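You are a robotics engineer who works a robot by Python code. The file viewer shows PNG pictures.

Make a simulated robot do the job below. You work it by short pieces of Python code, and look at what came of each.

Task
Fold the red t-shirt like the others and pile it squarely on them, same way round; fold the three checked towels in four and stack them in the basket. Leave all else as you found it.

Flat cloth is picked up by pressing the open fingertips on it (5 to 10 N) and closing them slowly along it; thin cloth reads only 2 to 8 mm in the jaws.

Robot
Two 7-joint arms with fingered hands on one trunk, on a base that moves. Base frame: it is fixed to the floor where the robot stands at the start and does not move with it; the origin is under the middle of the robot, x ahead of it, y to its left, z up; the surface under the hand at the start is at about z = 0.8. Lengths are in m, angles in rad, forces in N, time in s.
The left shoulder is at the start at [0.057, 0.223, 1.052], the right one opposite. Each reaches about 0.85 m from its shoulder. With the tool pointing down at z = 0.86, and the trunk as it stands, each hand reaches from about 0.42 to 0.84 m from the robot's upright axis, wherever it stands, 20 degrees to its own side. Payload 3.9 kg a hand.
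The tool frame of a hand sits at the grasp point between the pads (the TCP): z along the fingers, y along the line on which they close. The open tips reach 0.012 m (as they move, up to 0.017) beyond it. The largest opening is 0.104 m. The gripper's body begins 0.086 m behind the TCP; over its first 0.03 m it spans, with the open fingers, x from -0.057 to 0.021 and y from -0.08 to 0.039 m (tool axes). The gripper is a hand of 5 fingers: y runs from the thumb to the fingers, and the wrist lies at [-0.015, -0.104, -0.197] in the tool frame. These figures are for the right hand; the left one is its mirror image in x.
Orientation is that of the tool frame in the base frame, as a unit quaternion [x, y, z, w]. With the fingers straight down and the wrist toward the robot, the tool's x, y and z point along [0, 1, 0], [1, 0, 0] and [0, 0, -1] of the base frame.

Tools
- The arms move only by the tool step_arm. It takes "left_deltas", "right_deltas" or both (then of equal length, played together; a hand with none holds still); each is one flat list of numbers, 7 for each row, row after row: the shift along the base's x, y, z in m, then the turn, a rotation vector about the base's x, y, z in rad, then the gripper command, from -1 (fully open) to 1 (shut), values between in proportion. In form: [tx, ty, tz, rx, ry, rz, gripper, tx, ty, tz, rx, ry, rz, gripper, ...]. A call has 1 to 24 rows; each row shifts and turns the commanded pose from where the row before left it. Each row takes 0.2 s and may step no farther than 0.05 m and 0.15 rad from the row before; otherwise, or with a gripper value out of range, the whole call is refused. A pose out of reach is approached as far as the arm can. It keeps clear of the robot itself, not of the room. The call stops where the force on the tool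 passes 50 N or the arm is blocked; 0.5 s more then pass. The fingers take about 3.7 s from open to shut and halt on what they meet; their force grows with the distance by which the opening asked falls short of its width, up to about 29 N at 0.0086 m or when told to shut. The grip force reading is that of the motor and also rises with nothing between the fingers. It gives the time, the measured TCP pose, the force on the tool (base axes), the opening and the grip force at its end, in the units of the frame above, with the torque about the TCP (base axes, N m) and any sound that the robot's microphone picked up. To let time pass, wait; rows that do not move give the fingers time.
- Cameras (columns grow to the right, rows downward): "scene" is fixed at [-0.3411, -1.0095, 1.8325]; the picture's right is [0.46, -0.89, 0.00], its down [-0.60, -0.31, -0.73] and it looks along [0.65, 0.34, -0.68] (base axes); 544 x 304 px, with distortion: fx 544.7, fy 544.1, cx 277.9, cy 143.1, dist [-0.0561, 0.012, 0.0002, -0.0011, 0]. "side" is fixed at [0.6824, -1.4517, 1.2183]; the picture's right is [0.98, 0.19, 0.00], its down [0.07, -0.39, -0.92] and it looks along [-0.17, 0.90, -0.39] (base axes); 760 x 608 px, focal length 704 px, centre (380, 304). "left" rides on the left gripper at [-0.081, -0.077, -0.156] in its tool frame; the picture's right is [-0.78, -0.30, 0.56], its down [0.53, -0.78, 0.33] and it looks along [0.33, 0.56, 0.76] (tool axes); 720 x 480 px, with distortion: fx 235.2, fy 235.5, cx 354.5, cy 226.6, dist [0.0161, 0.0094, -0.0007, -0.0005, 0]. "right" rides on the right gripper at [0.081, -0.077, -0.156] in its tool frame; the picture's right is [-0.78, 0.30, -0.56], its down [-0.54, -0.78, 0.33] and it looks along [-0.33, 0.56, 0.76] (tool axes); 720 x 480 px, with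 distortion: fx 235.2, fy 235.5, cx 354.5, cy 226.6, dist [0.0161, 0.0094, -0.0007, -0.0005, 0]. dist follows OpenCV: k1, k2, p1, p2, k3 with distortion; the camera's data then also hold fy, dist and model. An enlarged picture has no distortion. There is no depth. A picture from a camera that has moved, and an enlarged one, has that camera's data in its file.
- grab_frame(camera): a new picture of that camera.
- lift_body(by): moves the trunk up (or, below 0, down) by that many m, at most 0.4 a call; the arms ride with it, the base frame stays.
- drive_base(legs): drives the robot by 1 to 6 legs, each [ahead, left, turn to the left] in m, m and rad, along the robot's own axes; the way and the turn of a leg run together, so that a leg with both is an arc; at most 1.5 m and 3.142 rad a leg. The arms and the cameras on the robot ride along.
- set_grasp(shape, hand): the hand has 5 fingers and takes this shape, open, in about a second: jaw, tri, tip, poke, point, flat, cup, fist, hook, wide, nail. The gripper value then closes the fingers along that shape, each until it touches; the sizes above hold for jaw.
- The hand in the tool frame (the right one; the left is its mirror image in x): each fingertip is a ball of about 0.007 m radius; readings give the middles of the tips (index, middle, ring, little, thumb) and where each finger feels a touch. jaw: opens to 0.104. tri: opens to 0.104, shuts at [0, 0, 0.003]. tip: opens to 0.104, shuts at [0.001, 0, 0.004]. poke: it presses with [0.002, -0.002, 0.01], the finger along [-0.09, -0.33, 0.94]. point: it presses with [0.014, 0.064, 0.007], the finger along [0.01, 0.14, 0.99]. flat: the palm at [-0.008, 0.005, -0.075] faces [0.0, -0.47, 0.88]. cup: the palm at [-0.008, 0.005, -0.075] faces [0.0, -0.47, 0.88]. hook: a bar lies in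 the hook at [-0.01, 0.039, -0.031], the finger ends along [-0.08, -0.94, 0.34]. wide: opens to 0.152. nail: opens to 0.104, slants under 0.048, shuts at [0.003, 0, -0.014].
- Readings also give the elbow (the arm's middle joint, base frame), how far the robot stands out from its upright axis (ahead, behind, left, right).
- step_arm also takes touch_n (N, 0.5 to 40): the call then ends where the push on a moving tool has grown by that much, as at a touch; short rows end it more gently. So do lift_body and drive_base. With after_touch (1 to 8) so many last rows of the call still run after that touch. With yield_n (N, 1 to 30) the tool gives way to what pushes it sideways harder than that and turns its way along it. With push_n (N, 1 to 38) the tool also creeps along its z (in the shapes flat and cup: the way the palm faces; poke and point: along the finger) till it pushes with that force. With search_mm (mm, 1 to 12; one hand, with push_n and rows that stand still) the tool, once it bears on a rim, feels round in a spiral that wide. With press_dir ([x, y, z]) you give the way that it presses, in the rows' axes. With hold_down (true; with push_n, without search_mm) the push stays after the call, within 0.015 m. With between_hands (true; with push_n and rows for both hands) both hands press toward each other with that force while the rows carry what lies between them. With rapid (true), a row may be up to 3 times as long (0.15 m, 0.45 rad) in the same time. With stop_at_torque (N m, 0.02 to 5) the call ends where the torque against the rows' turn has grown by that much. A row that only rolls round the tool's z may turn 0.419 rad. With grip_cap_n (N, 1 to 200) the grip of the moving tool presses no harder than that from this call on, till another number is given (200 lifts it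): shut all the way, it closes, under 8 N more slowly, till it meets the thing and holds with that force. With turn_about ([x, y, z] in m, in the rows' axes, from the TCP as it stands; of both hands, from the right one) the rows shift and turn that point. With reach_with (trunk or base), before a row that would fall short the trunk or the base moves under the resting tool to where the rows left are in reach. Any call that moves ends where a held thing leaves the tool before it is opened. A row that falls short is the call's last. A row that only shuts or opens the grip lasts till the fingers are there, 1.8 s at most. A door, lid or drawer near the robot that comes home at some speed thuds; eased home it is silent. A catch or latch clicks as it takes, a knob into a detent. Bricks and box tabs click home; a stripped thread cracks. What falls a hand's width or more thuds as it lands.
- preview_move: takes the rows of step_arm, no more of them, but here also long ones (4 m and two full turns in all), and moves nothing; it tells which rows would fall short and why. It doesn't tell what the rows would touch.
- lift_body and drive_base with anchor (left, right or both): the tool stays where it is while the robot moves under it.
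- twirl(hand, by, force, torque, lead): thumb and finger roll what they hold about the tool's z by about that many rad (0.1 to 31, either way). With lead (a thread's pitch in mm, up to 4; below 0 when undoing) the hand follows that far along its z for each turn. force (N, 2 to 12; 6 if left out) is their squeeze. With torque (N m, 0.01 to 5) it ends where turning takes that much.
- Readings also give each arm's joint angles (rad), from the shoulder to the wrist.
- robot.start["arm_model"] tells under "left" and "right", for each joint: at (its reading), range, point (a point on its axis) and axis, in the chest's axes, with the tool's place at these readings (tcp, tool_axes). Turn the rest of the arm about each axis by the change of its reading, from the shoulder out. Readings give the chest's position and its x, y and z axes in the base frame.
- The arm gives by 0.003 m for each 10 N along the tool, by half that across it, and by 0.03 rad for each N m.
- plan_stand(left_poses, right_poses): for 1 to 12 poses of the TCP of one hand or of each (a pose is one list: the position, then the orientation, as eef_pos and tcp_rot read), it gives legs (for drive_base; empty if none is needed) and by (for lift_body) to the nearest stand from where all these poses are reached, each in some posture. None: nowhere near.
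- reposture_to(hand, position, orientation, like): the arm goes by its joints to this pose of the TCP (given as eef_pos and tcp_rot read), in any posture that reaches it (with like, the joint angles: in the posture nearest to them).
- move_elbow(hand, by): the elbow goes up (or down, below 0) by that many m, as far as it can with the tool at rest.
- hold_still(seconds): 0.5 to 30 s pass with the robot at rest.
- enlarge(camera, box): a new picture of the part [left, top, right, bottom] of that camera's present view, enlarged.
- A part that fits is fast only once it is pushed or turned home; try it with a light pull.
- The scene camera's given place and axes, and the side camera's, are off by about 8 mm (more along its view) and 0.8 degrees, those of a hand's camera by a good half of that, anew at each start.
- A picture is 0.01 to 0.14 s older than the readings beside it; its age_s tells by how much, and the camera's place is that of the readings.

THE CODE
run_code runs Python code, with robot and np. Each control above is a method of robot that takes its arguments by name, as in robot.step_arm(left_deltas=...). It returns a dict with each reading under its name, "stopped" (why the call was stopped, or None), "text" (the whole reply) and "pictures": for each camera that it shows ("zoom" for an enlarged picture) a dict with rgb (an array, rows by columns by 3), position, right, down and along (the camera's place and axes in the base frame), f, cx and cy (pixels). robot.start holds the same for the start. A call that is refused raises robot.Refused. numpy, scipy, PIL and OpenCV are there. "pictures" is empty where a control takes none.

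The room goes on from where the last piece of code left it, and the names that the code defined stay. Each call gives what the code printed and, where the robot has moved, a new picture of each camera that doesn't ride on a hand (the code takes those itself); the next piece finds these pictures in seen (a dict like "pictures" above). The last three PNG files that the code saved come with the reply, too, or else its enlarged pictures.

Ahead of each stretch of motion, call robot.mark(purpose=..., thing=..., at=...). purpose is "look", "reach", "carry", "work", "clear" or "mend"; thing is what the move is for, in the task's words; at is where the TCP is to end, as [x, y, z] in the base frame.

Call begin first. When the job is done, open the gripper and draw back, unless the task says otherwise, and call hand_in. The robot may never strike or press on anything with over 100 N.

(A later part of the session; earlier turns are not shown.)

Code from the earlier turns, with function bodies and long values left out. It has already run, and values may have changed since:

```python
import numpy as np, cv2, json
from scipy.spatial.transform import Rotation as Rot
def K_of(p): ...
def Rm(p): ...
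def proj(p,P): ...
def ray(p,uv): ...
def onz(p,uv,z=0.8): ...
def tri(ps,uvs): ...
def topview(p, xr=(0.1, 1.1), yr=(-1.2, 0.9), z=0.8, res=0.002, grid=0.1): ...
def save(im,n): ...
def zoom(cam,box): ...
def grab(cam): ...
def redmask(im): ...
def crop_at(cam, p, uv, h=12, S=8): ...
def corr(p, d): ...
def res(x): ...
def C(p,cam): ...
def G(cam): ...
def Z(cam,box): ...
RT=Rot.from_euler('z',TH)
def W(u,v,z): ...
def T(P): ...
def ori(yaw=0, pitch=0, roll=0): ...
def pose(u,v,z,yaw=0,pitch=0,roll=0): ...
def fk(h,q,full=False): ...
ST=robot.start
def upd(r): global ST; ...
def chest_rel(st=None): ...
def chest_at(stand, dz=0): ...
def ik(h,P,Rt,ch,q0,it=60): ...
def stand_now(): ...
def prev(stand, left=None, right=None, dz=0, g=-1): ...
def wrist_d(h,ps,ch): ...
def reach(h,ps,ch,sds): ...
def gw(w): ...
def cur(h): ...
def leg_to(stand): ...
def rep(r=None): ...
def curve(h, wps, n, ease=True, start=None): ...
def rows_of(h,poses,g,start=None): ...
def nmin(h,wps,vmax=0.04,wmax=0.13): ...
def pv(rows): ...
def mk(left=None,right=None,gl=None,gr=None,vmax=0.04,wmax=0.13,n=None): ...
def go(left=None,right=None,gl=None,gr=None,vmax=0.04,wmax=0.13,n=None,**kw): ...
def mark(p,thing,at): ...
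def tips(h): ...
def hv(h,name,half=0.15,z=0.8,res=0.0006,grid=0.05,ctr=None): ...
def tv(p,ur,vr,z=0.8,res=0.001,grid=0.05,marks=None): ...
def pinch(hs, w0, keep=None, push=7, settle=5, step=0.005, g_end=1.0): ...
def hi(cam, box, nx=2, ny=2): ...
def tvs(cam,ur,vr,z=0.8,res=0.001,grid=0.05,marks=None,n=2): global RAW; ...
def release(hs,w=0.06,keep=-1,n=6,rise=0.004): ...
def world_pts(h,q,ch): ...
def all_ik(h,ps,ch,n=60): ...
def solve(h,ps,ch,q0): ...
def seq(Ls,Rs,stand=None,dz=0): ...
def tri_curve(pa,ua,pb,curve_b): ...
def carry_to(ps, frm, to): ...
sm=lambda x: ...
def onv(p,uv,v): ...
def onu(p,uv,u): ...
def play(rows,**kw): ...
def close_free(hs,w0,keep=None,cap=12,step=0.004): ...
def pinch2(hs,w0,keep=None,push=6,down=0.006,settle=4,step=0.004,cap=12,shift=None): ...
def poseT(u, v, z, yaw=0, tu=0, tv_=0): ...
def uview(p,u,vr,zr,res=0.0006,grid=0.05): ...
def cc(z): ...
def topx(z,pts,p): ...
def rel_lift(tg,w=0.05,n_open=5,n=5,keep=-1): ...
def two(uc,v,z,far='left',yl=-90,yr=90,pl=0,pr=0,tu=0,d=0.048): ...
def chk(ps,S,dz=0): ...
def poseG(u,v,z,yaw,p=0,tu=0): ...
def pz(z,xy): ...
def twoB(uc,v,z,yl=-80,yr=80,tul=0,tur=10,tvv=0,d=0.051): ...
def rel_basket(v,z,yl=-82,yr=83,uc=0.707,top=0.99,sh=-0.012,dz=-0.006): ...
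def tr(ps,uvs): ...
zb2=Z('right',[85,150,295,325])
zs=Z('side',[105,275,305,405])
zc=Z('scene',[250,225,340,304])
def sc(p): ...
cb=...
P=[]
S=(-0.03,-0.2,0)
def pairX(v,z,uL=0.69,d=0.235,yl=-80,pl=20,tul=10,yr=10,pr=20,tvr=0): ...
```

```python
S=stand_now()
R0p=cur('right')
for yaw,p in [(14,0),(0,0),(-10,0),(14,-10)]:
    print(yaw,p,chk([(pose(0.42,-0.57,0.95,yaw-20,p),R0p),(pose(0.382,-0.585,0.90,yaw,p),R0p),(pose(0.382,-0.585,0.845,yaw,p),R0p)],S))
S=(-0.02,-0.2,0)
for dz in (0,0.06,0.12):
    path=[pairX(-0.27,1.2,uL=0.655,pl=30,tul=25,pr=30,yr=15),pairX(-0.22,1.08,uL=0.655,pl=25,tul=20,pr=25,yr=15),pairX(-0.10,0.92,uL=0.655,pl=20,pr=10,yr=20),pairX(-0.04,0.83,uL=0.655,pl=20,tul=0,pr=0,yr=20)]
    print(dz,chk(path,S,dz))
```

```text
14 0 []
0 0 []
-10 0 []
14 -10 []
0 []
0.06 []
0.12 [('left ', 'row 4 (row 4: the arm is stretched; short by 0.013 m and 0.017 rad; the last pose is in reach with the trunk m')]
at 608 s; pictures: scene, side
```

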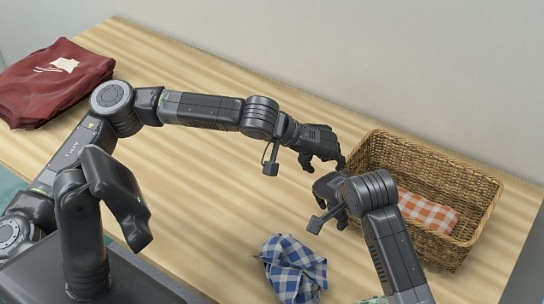

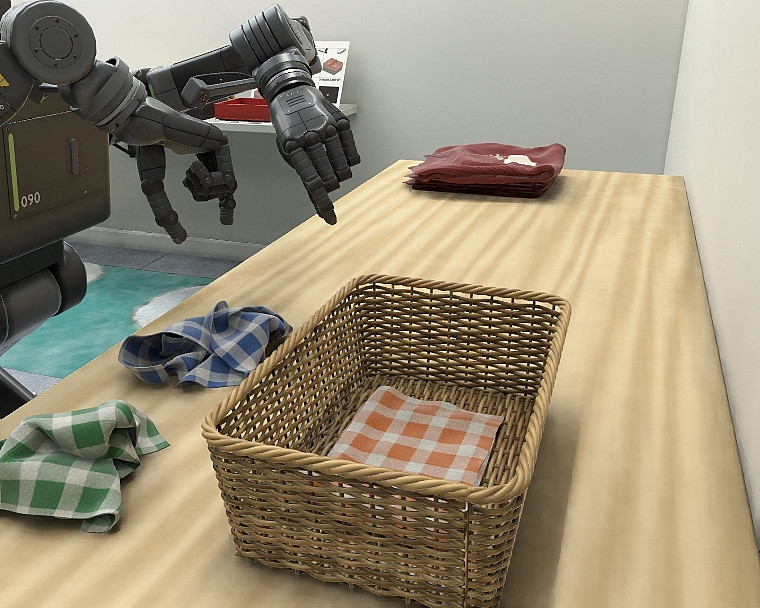

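```python
L=pose(0.380,-0.582,0.885,12,0)
mark('reach','blue checked towel',pose(0.381,-0.585,0.84))
go(left=[pose(0.46,-0.57,0.96,-25,8),L],gl=gw(0.034),n=12); rep()
zl=Z('left',[270,170,500,370]); save(zl['rgb'],'a.png')
zs=Z('side',[150,240,290,360]); save(zs['rgb'],'b.png'); print(tips('left'))
zr=Z('right',[120,110,300,290]); save(zr['rgb'],'c.png')
```

```text
t 611.3 stopped: None | stand [-0.031 -0.541  0.021] chest z 1.0585
  left [ 0.3793 -0.5822  0.8857] ypr [12.2 -0.1 -0.2] F [0.6 0.7 0.6] open 0.0363 grip 0.1 elbow [ 0.34 -0.3   1.14] q [ 2.    0.12 -1.68  2.03  1.22 -1.72  2.1 ]
  right [ 0.4567 -0.722   1.0006] ypr [ 66.9   4.7 -11.1] F [-0.2 -0.3 -0.3] open 0.0452 grip 0.1 elbow [ 0.22 -1.03  1.03] q [ 1.58  0.98 -0.9   1.95  1.67 -1.35 -0.26]
[[ 0.4030359  -0.57693308  0.88166155]
 [ 0.373589   -0.57429962  0.93266935]
 [ 0.36731469 -0.55945491  0.94150776]
 [ 0.36414239 -0.54855284  0.9478616 ]
 [ 0.3547882  -0.5880021   0.8832416 ]]
at 611 s; pictures: scene, side, a.png, b.png, c.png
```

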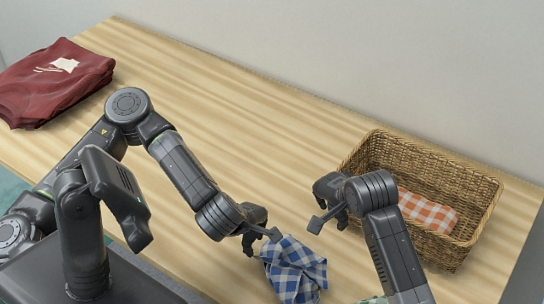

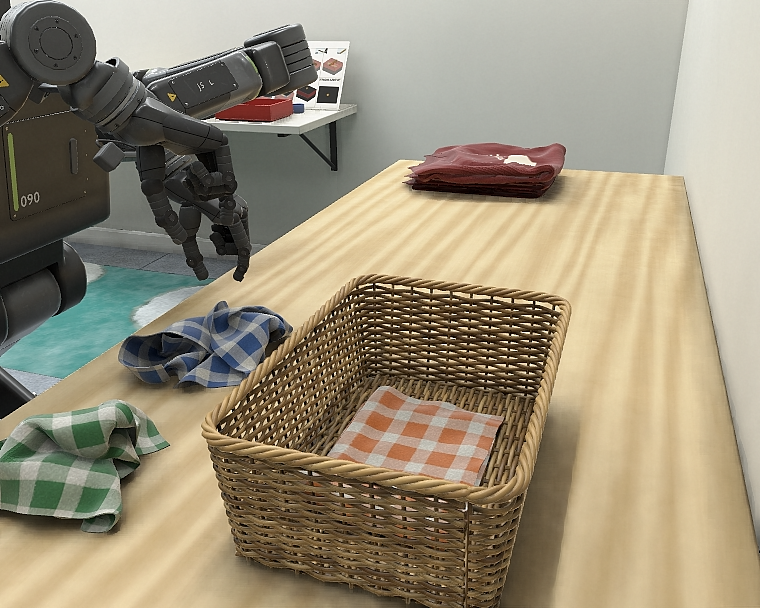

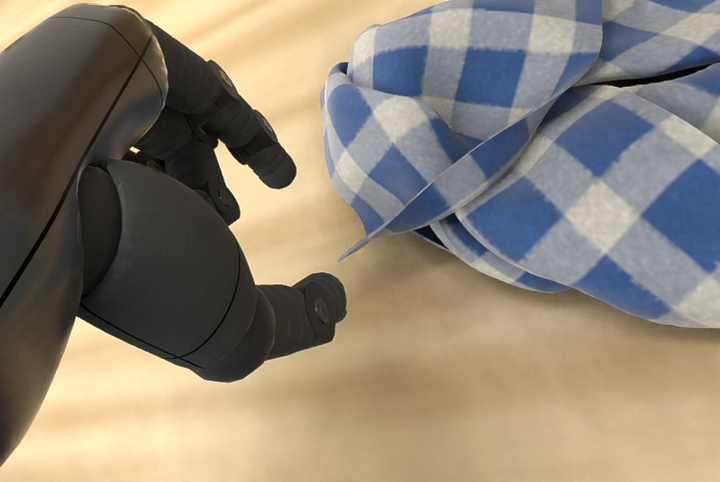

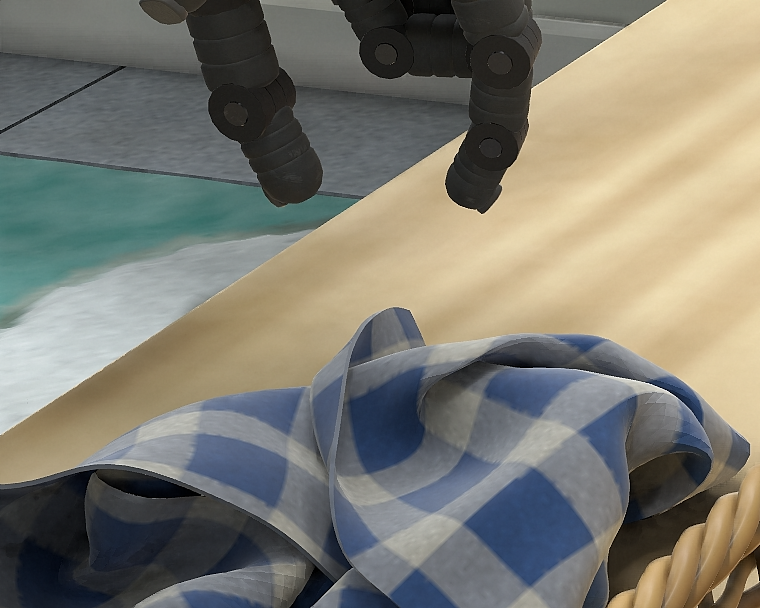

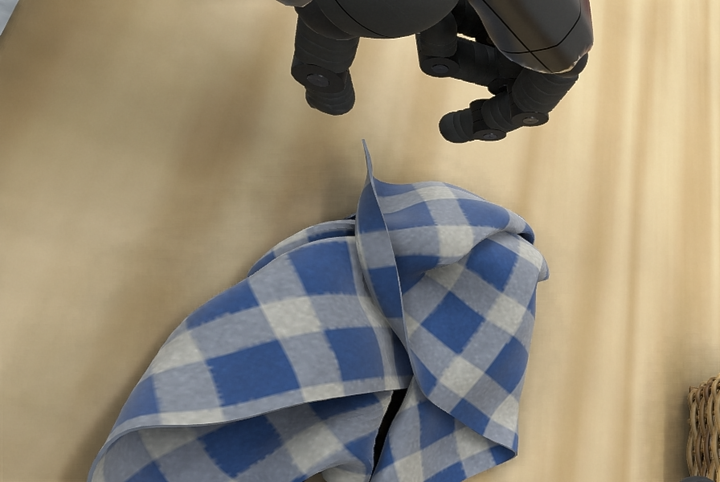

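```python
print('D',tr([zl,zs],[(338,260),(409,309)]),tr([zl,zr,zs],[(338,260),(364,140),(409,309)]),tr([zl,zr],[(338,260),(364,140)]))
print('valley',tr([zl,zr],[(368,235),(373,178)]))
cb=[(409,309),(390,309),(368,320),(352,352),(343,390),(333,440),(331,490)]
for ua in [(350,251),(368,237),(385,224),(410,200),(440,175),(480,146)]: print(ua,tri_curve(zl,ua,zs,cb))
cb=[(373,178),(395,184),(430,181),(460,187),(490,203),(520,220),(533,235)]
for ua in [(366,232),(358,215),(345,197),(333,175),(326,140)]: print('long',ua,tri_curve(zl,ua,zr,cb))
tp=np.array(ST['left_eef_pos'])+Rot.from_quat(ST['left_tcp_rot']).apply(ST['left_fingertips'])
for p in (zl,zs,zr): print(proj(p,tp[[0,4]]))
```

```text
D (array([ 0.3807, -0.5764,  0.8429]), array([3.4, 4.9])) (array([ 0.379 , -0.5739,  0.8423]), array([8.2, 7.7, 4.7])) (array([ 0.3692, -0.5954,  0.8792]), array([1.1, 0.8]))
valley (array([ 0.3798, -0.5995,  0.8604]), array([0.5, 0.5]))
(350, 251) (array([ 0.381, -0.585,  0.847]), array([0.1, 0.2]))
(368, 237) (array([ 0.383, -0.594,  0.849]), array([0.1, 0.2]))
(385, 224) (array([ 0.385, -0.602,  0.851]), array([0.1, 0.2]))
(410, 200) (array([ 0.39 , -0.614,  0.852]), array([0.1, 0.1]))
(440, 175) (array([ 0.396, -0.627,  0.852]), array([0.1, 0.2]))
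(480, 146) (array([ 0.402, -0.642,  0.849]), array([0.1, 0.2]))
long (366, 232) (array([ 0.382, -0.597,  0.857]), array([0.1, 0.2]))
long (358, 215) (array([ 0.391, -0.593,  0.852]), array([0.3, 0.2]))
long (345, 197) (array([ 0.398, -0.591,  0.856]), array([0.1, 0.1]))
long (333, 175) (array([ 0.406, -0.591,  0.861]), array([0.1, 0.1]))
long (326, 140) (array([ 0.416, -0.594,  0.869]), array([0.1, 0.1]))
[[272.95426794 178.49452741]
 [317.4831471  309.47346812]]
[[462.73696519 186.89137865]
 [280.3527633  177.15741329]]
[[454.96970519 135.92204331]
 [329.97206608 104.12369463]]
at 611 s; pictures: none, as the robot has not moved
```

```python
L=pose(0.380,-0.588,0.841,12,0)
go(left=[L],gl=gw(0.026),n=5); rep()
zl=Z('left',[270,170,500,370]); save(zl['rgb'],'a.png')
zs=Z('side',[150,240,290,360]); save(zs['rgb'],'b.png'); print(tips('left')[[0,4]])
zc=Z('scene',[235,215,315,285]); save(zc['rgb'],'c.png')
```

```text
t 612.8 stopped: None | stand [-0.031 -0.541  0.021] chest z 1.0585
  left [ 0.3805 -0.5884  0.8408] ypr [11.9  0.1  0.1] F [0.6 0.6 0.9] open 0.0261 grip 0.0 elbow [ 0.35 -0.31  1.11] q [ 1.92  0.08 -1.76  2.02  1.11 -1.69  2.15]
  right [ 0.4567 -0.7221  1.0006] ypr [ 66.9   4.8 -11.1] F [-0.2 -0.3 -0.3] open 0.0452 grip 0.1 elbow [ 0.22 -1.03  1.03] q [ 1.58  0.98 -0.9   1.95  1.67 -1.35 -0.26]
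[[ 0.39907136 -0.58433137  0.8366279 ]
 [ 0.36186778 -0.59207733  0.83747252]]
at 613 s; pictures: scene, side, a.png, b.png, c.png
```

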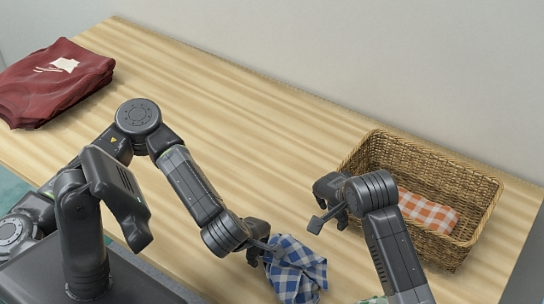

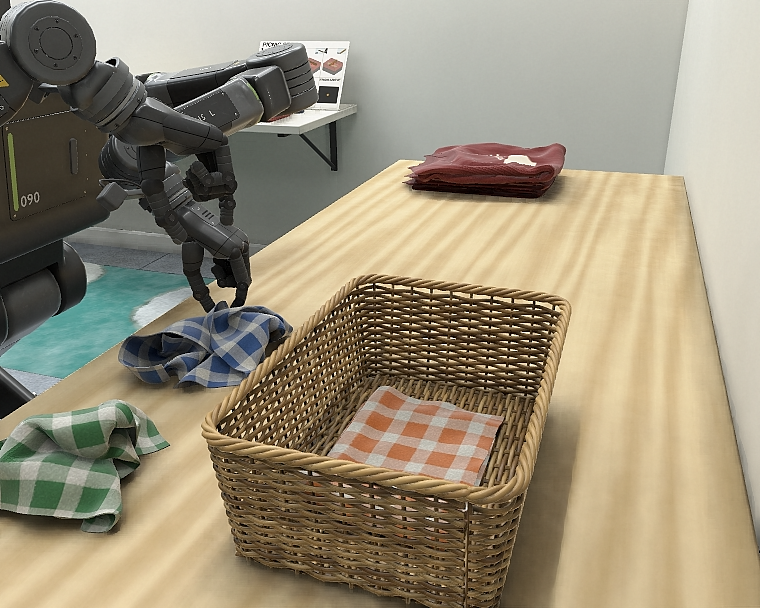

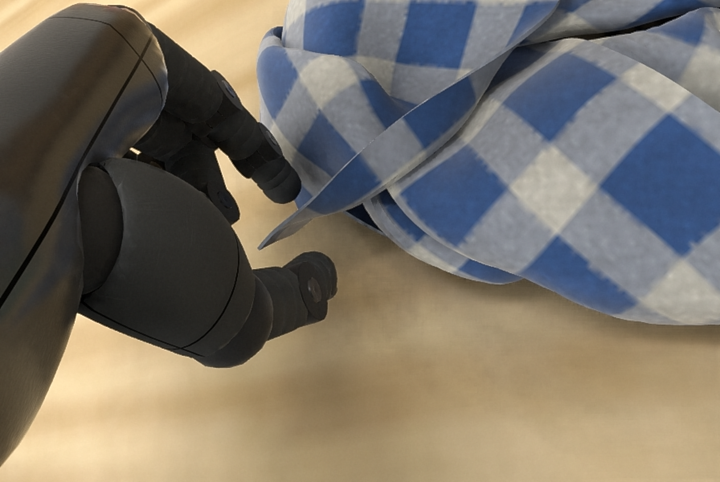

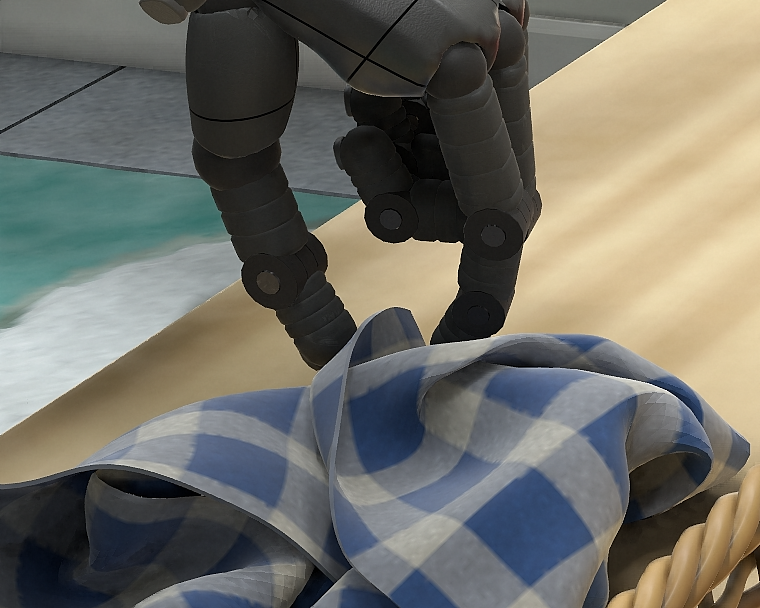

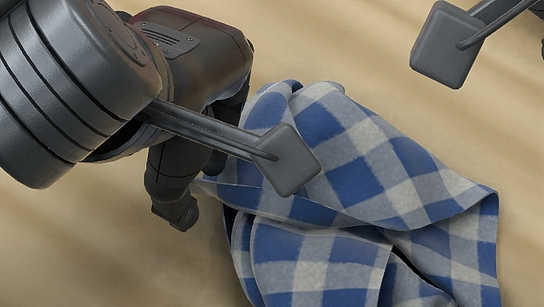

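```python
d=RT.apply([0.003,-0.003,0.0])
ws=np.linspace(0.026,0,8)[1:]
rows={'left':np.array([list(d/3 if i<3 else d*0)+[0,0,0,gw(w)] for i,w in enumerate(ws)]+[[0,0,0,0,0,0,1]]*3,float)}
play(rows,grip_cap_n=11); rep()
zl=Z('left',[290,200,440,330]); save(zl['rgb'],'a.png')
zs=Z('side',[170,260,270,340]); save(zs['rgb'],'b.png'); print(tips('left')[[0,4]])
```

```text
t 616.3 stopped: None | stand [-0.031 -0.541  0.021] chest z 1.0573
  left [ 0.3834 -0.5906  0.841 ] ypr [11.9  0.1  0.1] F [0.3 0.6 0.8] open 0.0106 grip 10.6 elbow [ 0.35 -0.31  1.11] q [ 1.93  0.08 -1.77  2.    1.12 -1.67  2.14]
  right [ 0.4567 -0.722   1.0006] ypr [ 66.9   4.8 -11.1] F [ 0.1 -0.2 -0.1] open 0.0452 grip 0.0 elbow [ 0.22 -1.03  1.03] q [ 1.58  0.98 -0.9   1.95  1.67 -1.35 -0.25]
[[ 0.39080463 -0.59156259  0.83860681]
 [ 0.37642422 -0.59316669  0.83988769]]
at 616 s; pictures: scene, side, a.png, b.png
```

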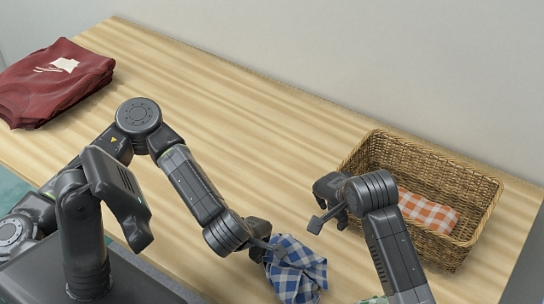

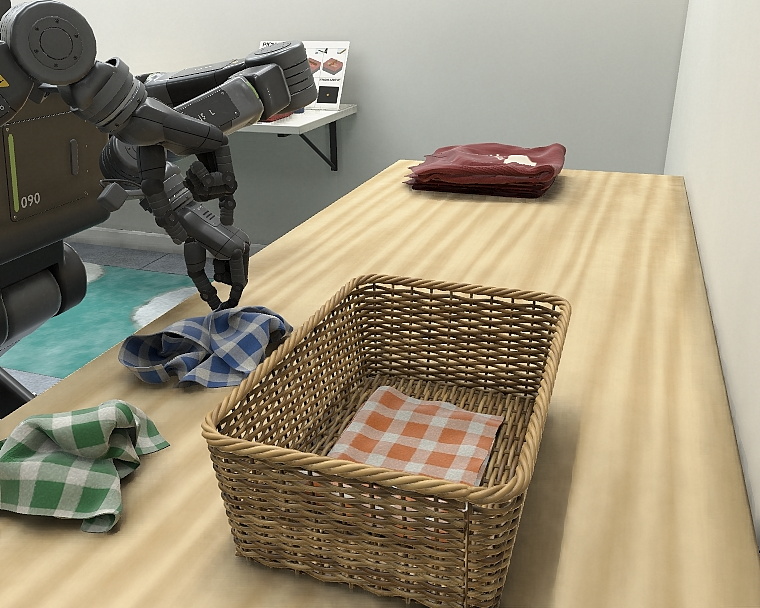

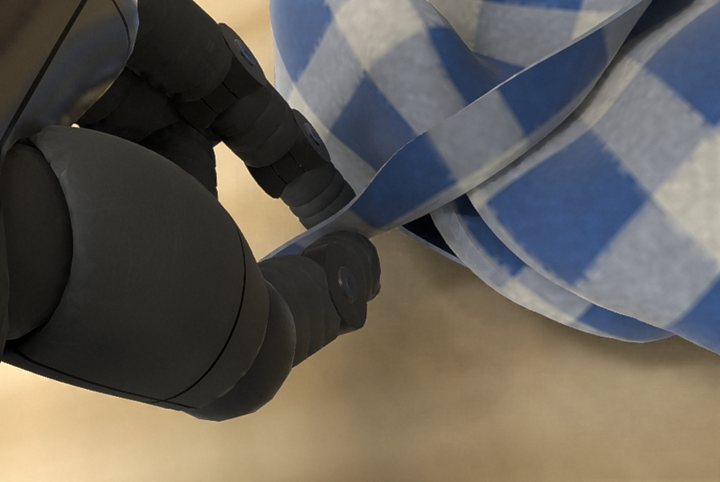

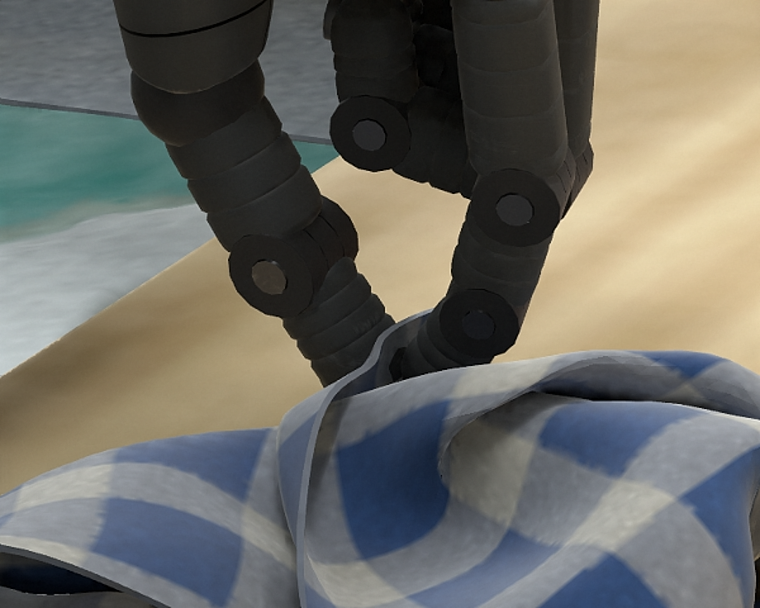

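```python
Lw=[pose(0.43,-0.585,0.905,-5,3),pose(0.515,-0.578,0.94,-33,8)]
Rw=[pose(0.44,-0.74,0.95,50,3),pose(0.437,-0.728,0.875,30,0)]
mark('work','blue checked towel',Lw[-1])
go(left=Lw,right=Rw,gr=gw(0.036),n=12); rep()
hv('right','a.png',half=0.1,z=0.805,res=0.0004)
zs=Z('side',[105,225,345,415]); save(zs['rgb'],'b.png')
zl=G('left'); save(zl['rgb'],'c.png')
```

```text
t 619.1 stopped: None | stand [-0.031 -0.541  0.021] chest z 1.0582
  left [ 0.5154 -0.5778  0.9403] ypr [-32.9   8.2  -0.2] F [0.4 1.  0.9] open 0.0106 grip 10.6 elbow [ 0.33 -0.2   1.13] q [ 1.99  0.42 -1.66  1.78  1.18 -1.01  0.97]
  right [ 0.4371 -0.7276  0.8755] ypr [29.9 -0.1  0.2] F [-0.1 -0.1  0. ] open 0.0363 grip 0.1 elbow [ 0.2  -1.04  1.  ] q [ 1.36  1.06 -1.04  2.18  1.2  -1.28  0.56]
at 619 s; pictures: scene, side, a.png, b.png, c.png
```

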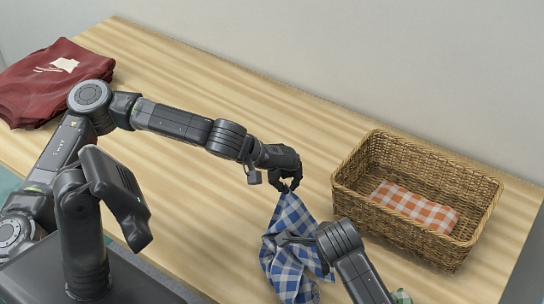

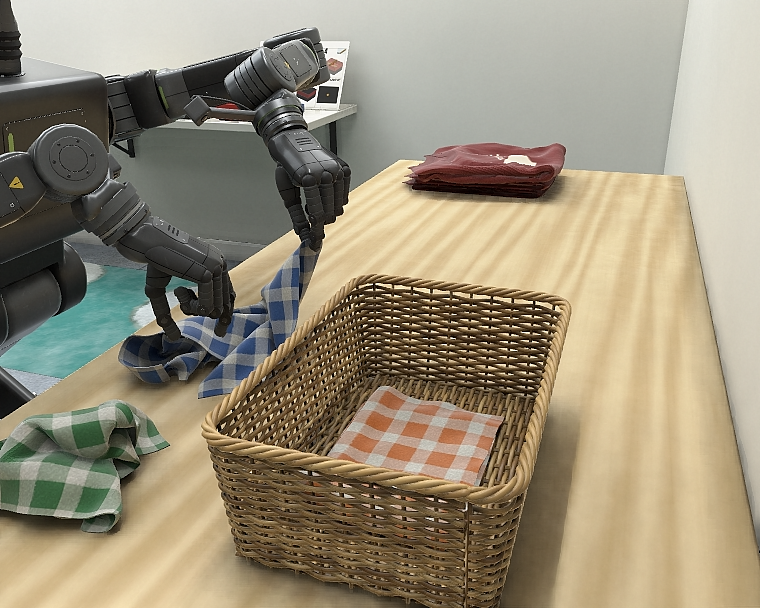

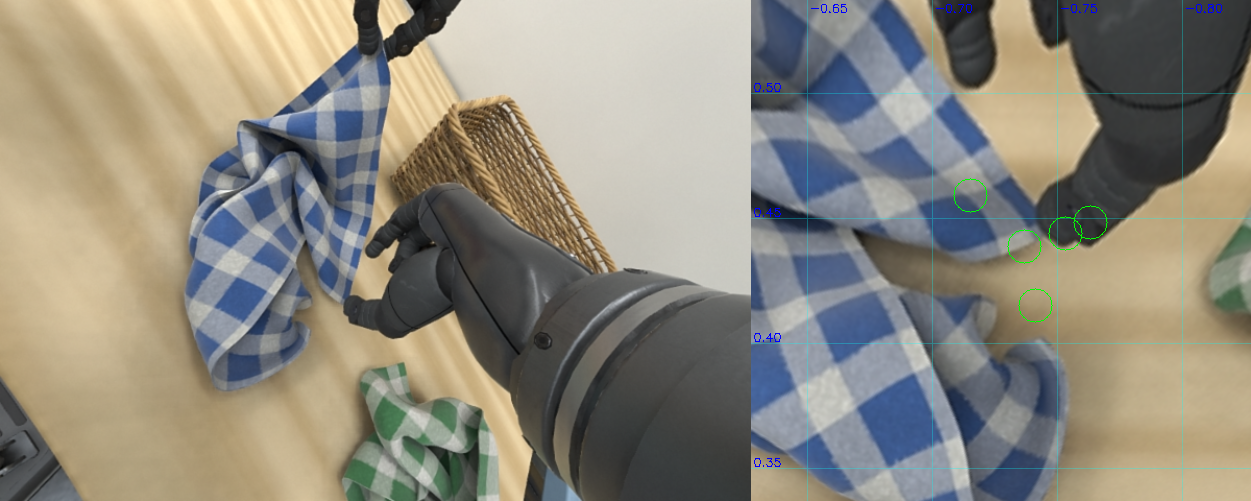

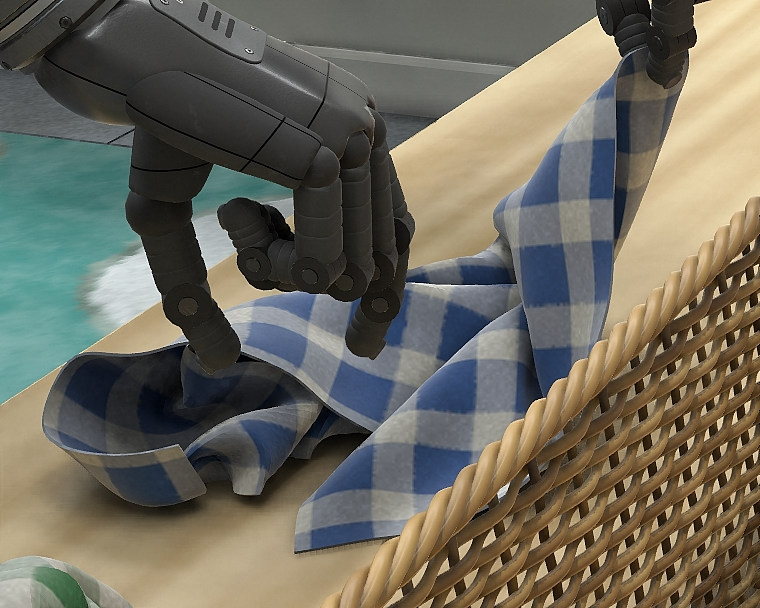

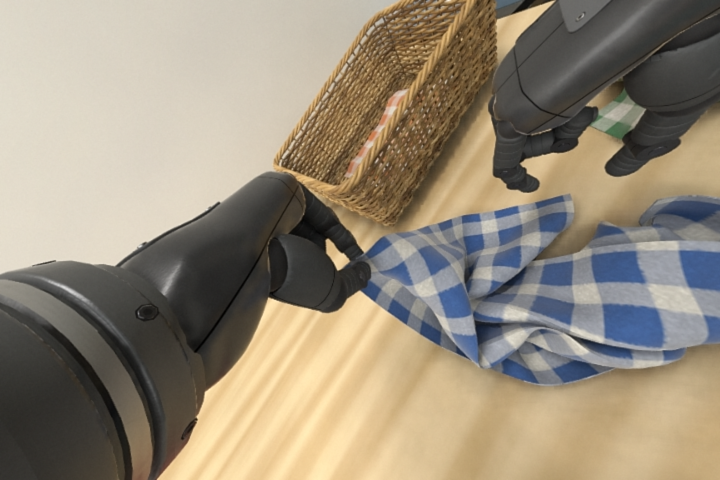

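```python
zr=Z('right',[260,170,420,330]); zl2=Z('left',[440,160,620,300])
save(np.hstack([zr['rgb'],zl2['rgb'][:zr['rgb'].shape[0]] if zl2['rgb'].shape[0]>=zr['rgb'].shape[0] else cv2.copyMakeBorder(zl2['rgb'],0,zr['rgb'].shape[0]-zl2['rgb'].shape[0],0,0,0)]),'a.png')
save(np.hstack([tv(zr,(0.40,0.52),(-0.78,-0.66),0.804,0.0002,0.02),tv(zl2,(0.40,0.52),(-0.78,-0.66),0.804,0.0002,0.02)]),'b.png')
print(tr([zl,zs],[(571,194),(295,552)]))
```

```text
(array([ 0.446 , -0.7539,  0.803 ]), array([0.3, 0.5]))
at 619 s; pictures: a.png, b.png
```

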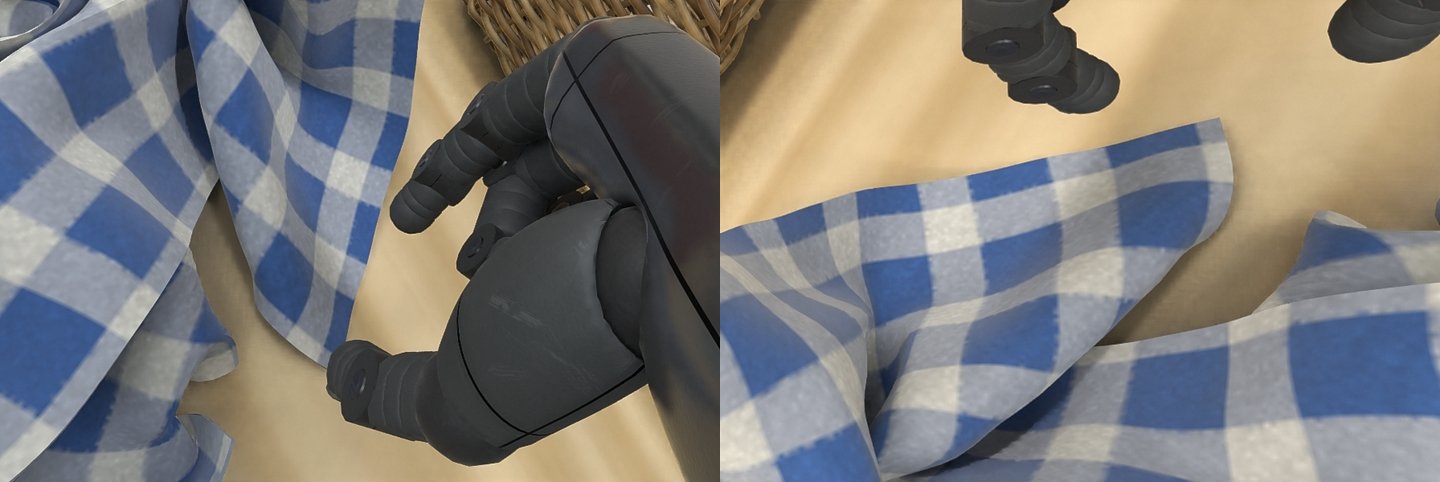

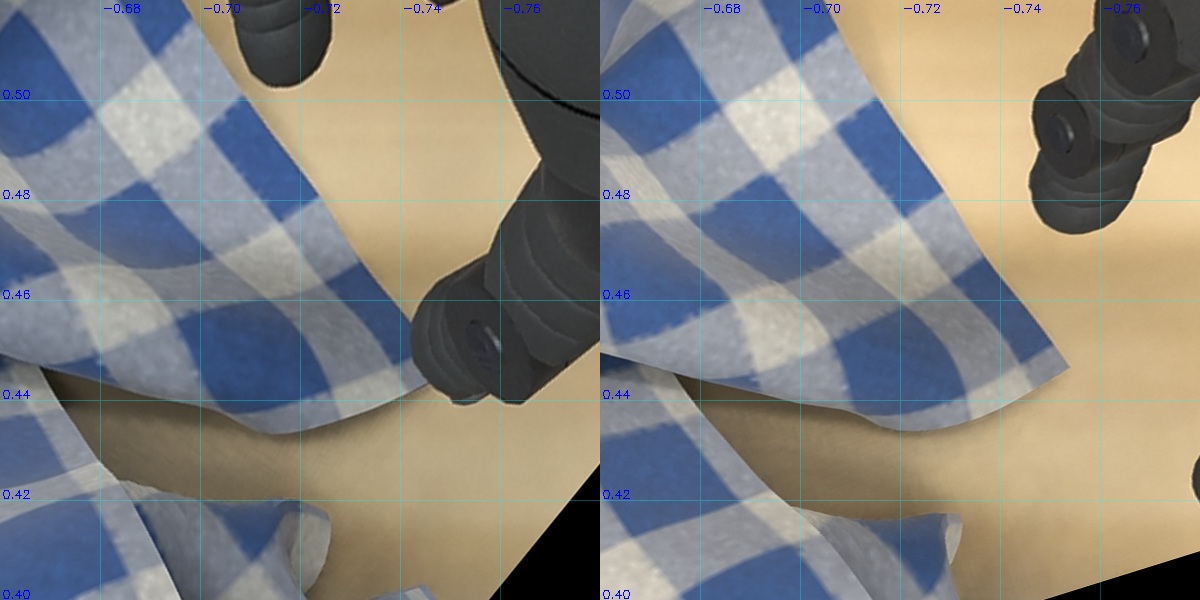

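```python
R=pose(0.465,-0.720,0.823,36,0)
mark('reach','blue checked towel',pose(0.465,-0.72,0.812))
go(left=[pose(0.515,-0.582,0.932,-33,8)],right=[R],gr=gw(0.036),n=6); rep()
zr=Z('right',[260,170,440,350]); save(np.hstack([zr['rgb'],tv(zr,(0.41,0.53),(-0.78,-0.66),0.804,0.12/zr['rgb'].shape[0],0.02,marks=tips('right')[[0,4]])[:zr['rgb'].shape[0]]]),'a.png')
```

```text
t 621.1 stopped: None | stand [-0.031 -0.541  0.021] chest z 1.0576
  left [ 0.5142 -0.5823  0.9319] ypr [-33.3   7.8   0.5] F [0.3 0.9 0.6] open 0.0106 grip 10.9 elbow [ 0.33 -0.21  1.12] q [ 1.98  0.4  -1.67  1.78  1.16 -1.01  0.98]
  right [ 0.4644 -0.7204  0.8225] ypr [35.8 -0.1 -0.1] F [-0.1 -0.1 -0.1] open 0.0363 grip 0.0 elbow [ 0.2  -1.03  0.98] q [ 1.29  1.01 -1.13  2.05  1.15 -1.13  0.39]
at 621 s; pictures: scene, side, a.png
```

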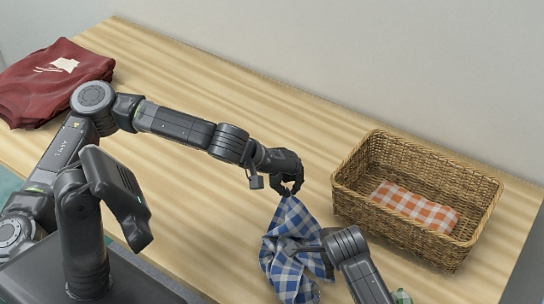

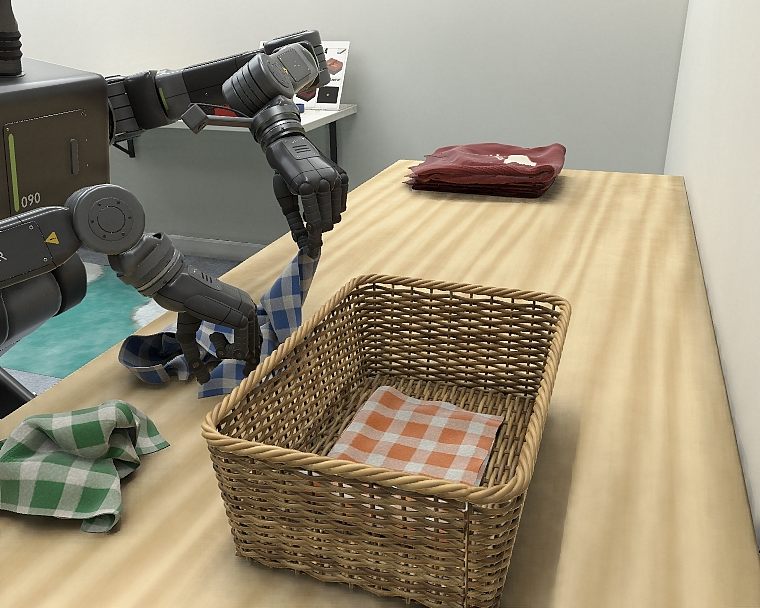

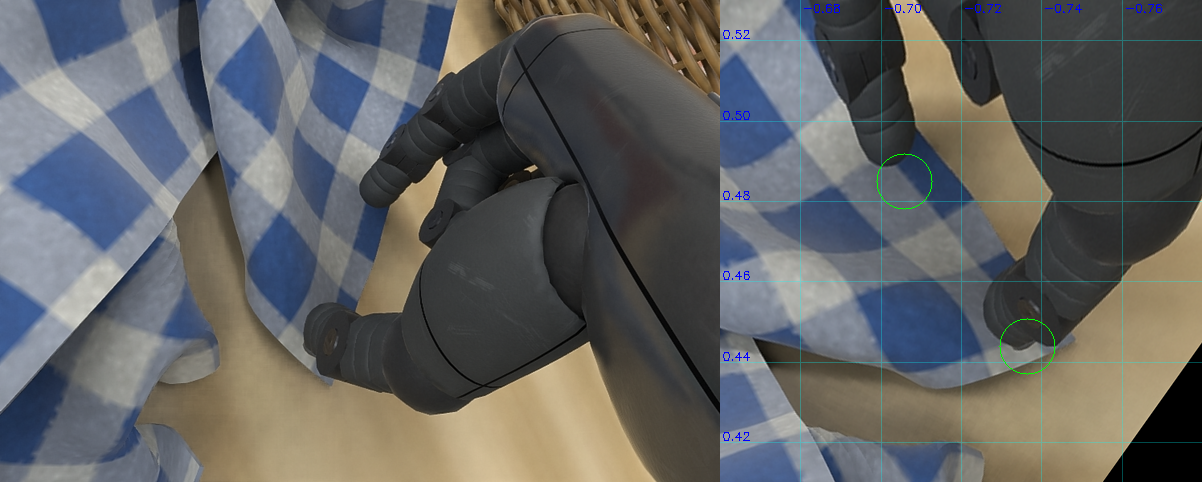

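```python
pinch2(('right',),{'right':0.036},{'right':1},push=6,down=0.009,cap=11,shift={'right':(0.002,0.003)})
zr=Z('right',[270,180,430,330]); save(zr['rgb'],'a.png'); zl2=Z('left',[420,120,620,300]); save(zl2['rgb'],'b.png')
```

```text
t 622.8 stopped: None | stand [-0.031 -0.541  0.021] chest z 1.0577
  left [ 0.5141 -0.5822  0.9318] ypr [-33.3   7.8   0.5] F [0.1 0.6 0.9] open 0.0106 grip 10.8 elbow [ 0.33 -0.21  1.12] q [ 1.98  0.4  -1.67  1.78  1.16 -1.01  0.98]
  right [ 0.4669 -0.7175  0.8126] ypr [35.8 -0.1 -0.2] F [-1.2 -1.3  7.2] open 0.037 grip 0.0 elbow [ 0.21 -1.03  0.97] q [ 1.27  0.99 -1.13  2.04  1.13 -1.11  0.39]
t 625.4 stopped: None | stand [-0.031 -0.541  0.021] chest z 1.0576
  left [ 0.5142 -0.582   0.9319] ypr [-33.3   7.8   0.5] F [0.3 0.7 0.8] open 0.0106 grip 10.9 elbow [ 0.33 -0.21  1.12] q [ 1.98  0.4  -1.67  1.78  1.16 -1.01  0.98]
  right [ 0.4803 -0.7083  0.8108] ypr [35.8 -0.1 -0.1] F [-1.5 -0.9  5.7] open 0.0132 grip 10.5 elbow [ 0.22 -1.02  0.97] q [ 1.28  0.94 -1.14  1.99  1.12 -1.12  0.38]
at 625 s; pictures: scene, side, a.png, b.png
```

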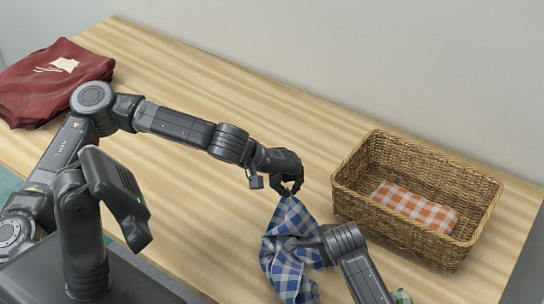

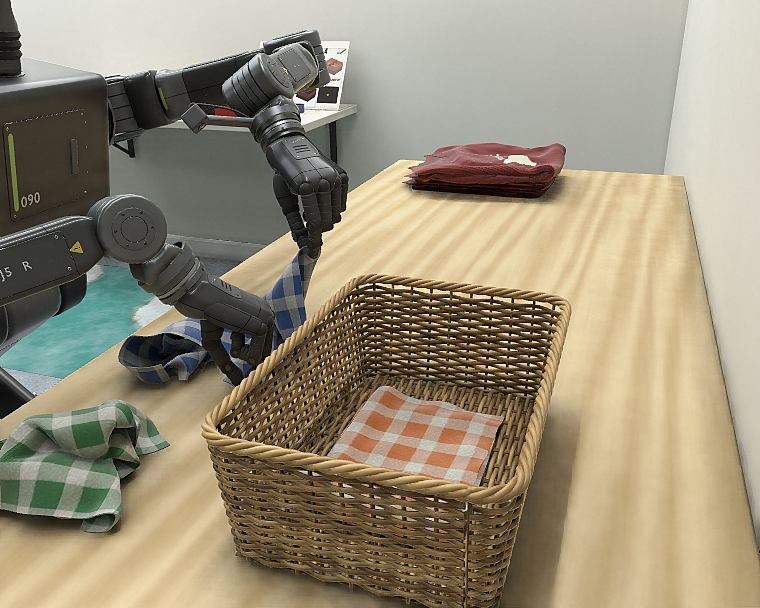

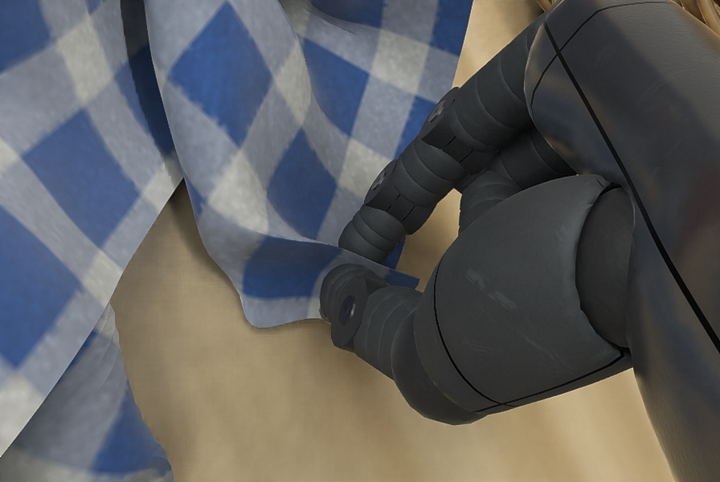

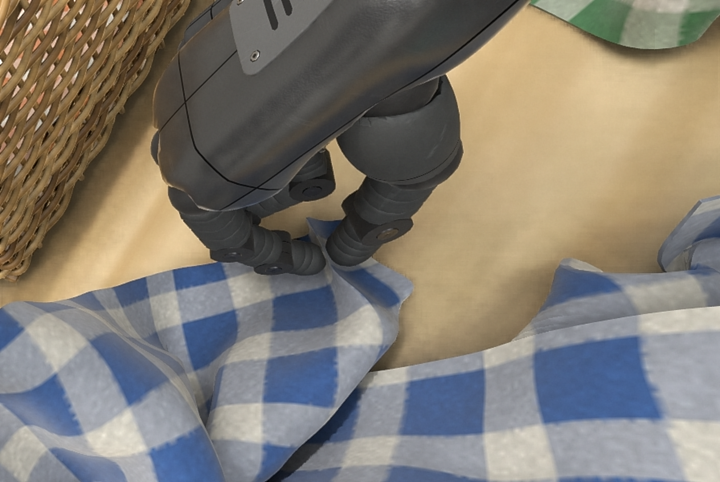

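```python
S=stand_now()
Lw=[pose(0.515,-0.555,1.0,-33,10),poseG(0.56,-0.525,1.11,-50,18,12),poseG(0.635,-0.52,1.21,-72,25,25)]
Rw=[pose(0.47,-0.70,0.93,45,3),pose(0.445,-0.66,1.09,45,15),poseT(0.445,-0.555,1.21,22,28)]
for a,b in zip(Lw,Rw): print(np.linalg.norm(np.array(a[:3])-b[:3]))
rows=mk(Lw,Rw,n=18); print(pv(rows))
pl_=np.array(cur('left')[:3])+np.cumsum(rows['left'][:,:3],0); pr_=np.array(cur('right')[:3])+np.cumsum(rows['right'][:,:3],0); print(np.round(np.linalg.norm(pl_-pr_,axis=1),3))
S2=(-0.031,-0.34,0)
for yr in (15,30,40):
    path=[(poseG(0.635,-0.32,1.12,-72,25,22),poseT(0.445,-0.345,1.12,22,25)),(poseG(0.64,-0.20,0.97,-78,25,12),poseT(0.445,-0.21,0.97,yr,12)),(poseG(0.645,-0.10,0.83,-82,25,0),poseT(0.448,-0.10,0.825,yr,0))]
    print(yr,chk(path,S2))
```

```text
0.1671825349730049
0.17846568297574741
0.19319679086361655
[]
[0.179 0.181 0.184 0.185 0.185 0.185 0.186 0.187 0.188 0.188 0.187 0.186
 0.185 0.185 0.187 0.189 0.192 0.193]
15 [('left ', 'row 3 (row 3: joint 4 at its end (1 is at the shoulder); short by 0.022 m and 0.035 rad; the last pose is in r')]
30 [('left ', 'row 3 (row 3: joint 4 at its end (1 is at the shoulder); short by 0.022 m and 0.035 rad; the last pose is in r')]
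40 [('left ', 'row 3 (row 3: joint 4 at its end (1 is at the shoulder); short by 0.022 m and 0.035 rad; the last pose is in r')]
at 625 s; pictures: scene, side
```

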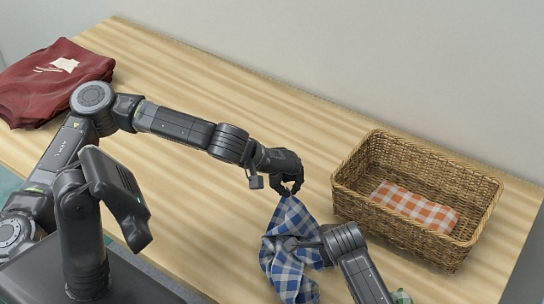

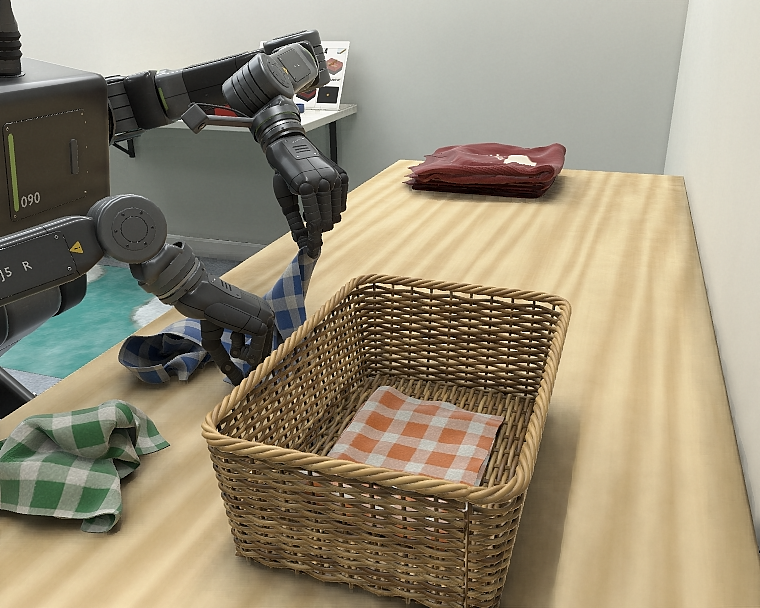

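```python
mark('work','blue checked towel',Lw[-1])
play(rows); rep()
save(Z('side',[100,0,460,420])['rgb'],'a.png'); save(np.hstack([G('left')['rgb'],G('right')['rgb']]),'b.png')
```

```text
t 630.1 stopped: None | stand [-0.031 -0.541  0.021] chest z 1.058
  left [ 0.6363 -0.5196  1.2096] ypr [-85.   30.2  27.5] F [0.  0.6 0.5] open 0.0106 grip 10.5 elbow [ 0.32 -0.21  1.15] q [ 2.02  0.37 -1.12  0.96  1.99 -1.01 -0.88]
  right [ 0.445  -0.5547  1.207 ] ypr [ 25.1  26.1 -11.6] F [ 0.1 -0.5 -0.6] open 0.0132 grip 11.3 elbow [ 0.3  -0.87  1.2 ] q [ 2.19  0.4  -1.07  1.88  1.12 -1.7   0.93]
at 632 s; pictures: scene, side, a.png, b.png
```

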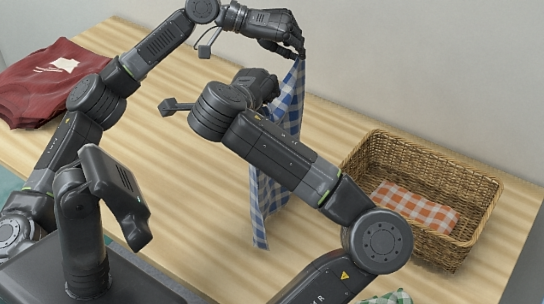

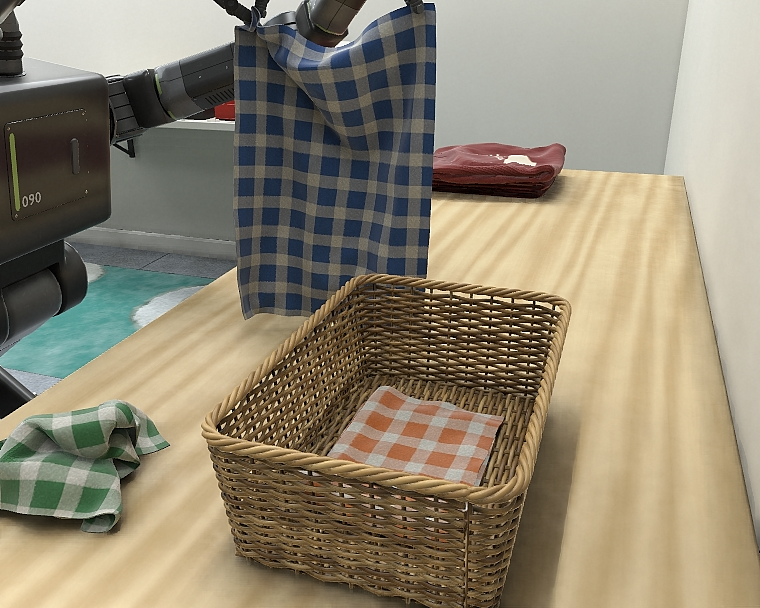

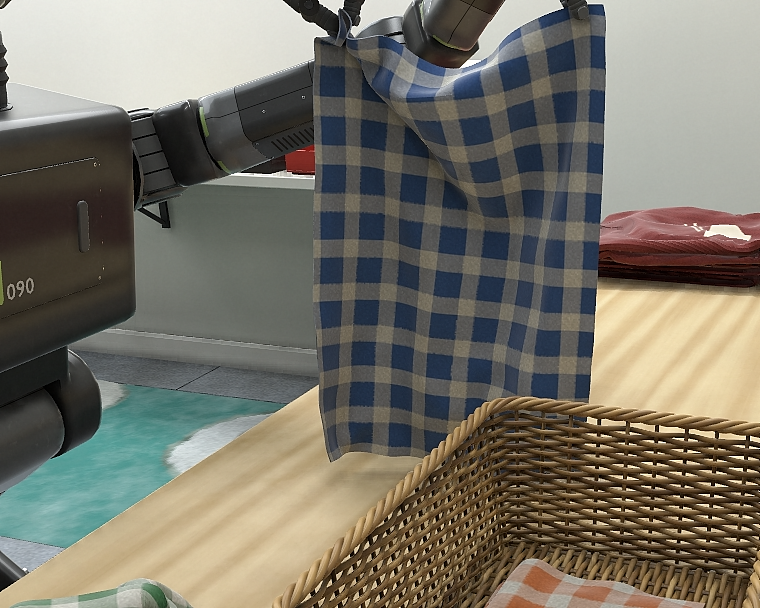

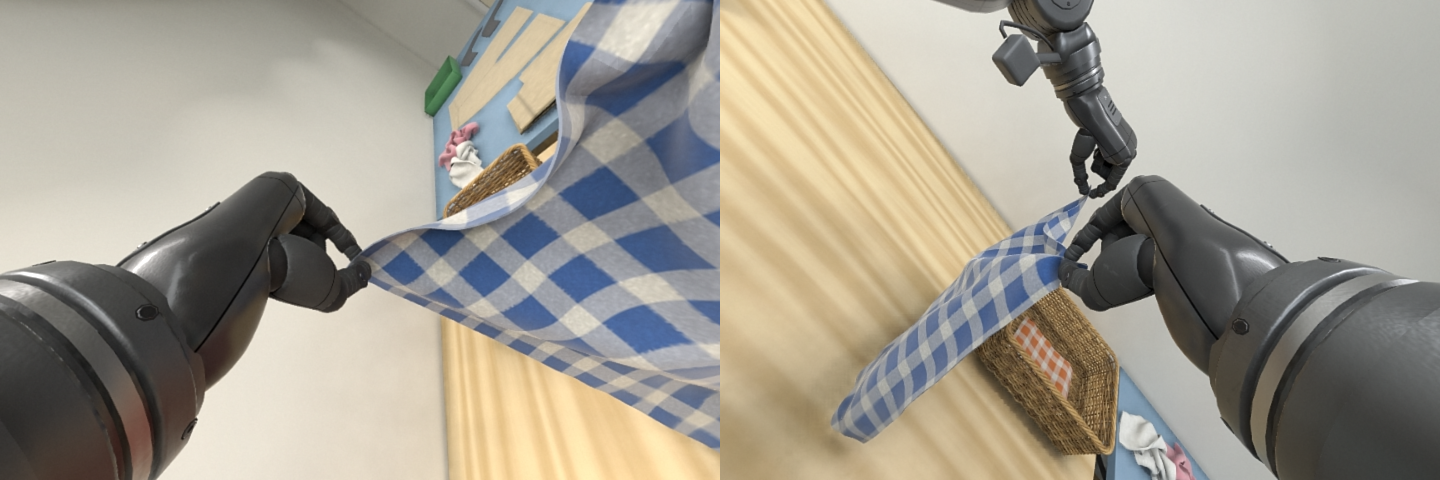

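```python
zs=Z('side',[200,0,460,340]); pr=G('right'); zr=Z('right',[90,340,250,470]); zc=Z('scene',[230,160,330,260])
save(zs['rgb'],'a.png'); save(zr['rgb'],'b.png'); save(zc['rgb'],'c.png')
```

```text
at 634 s; pictures: a.png, b.png, c.png
```

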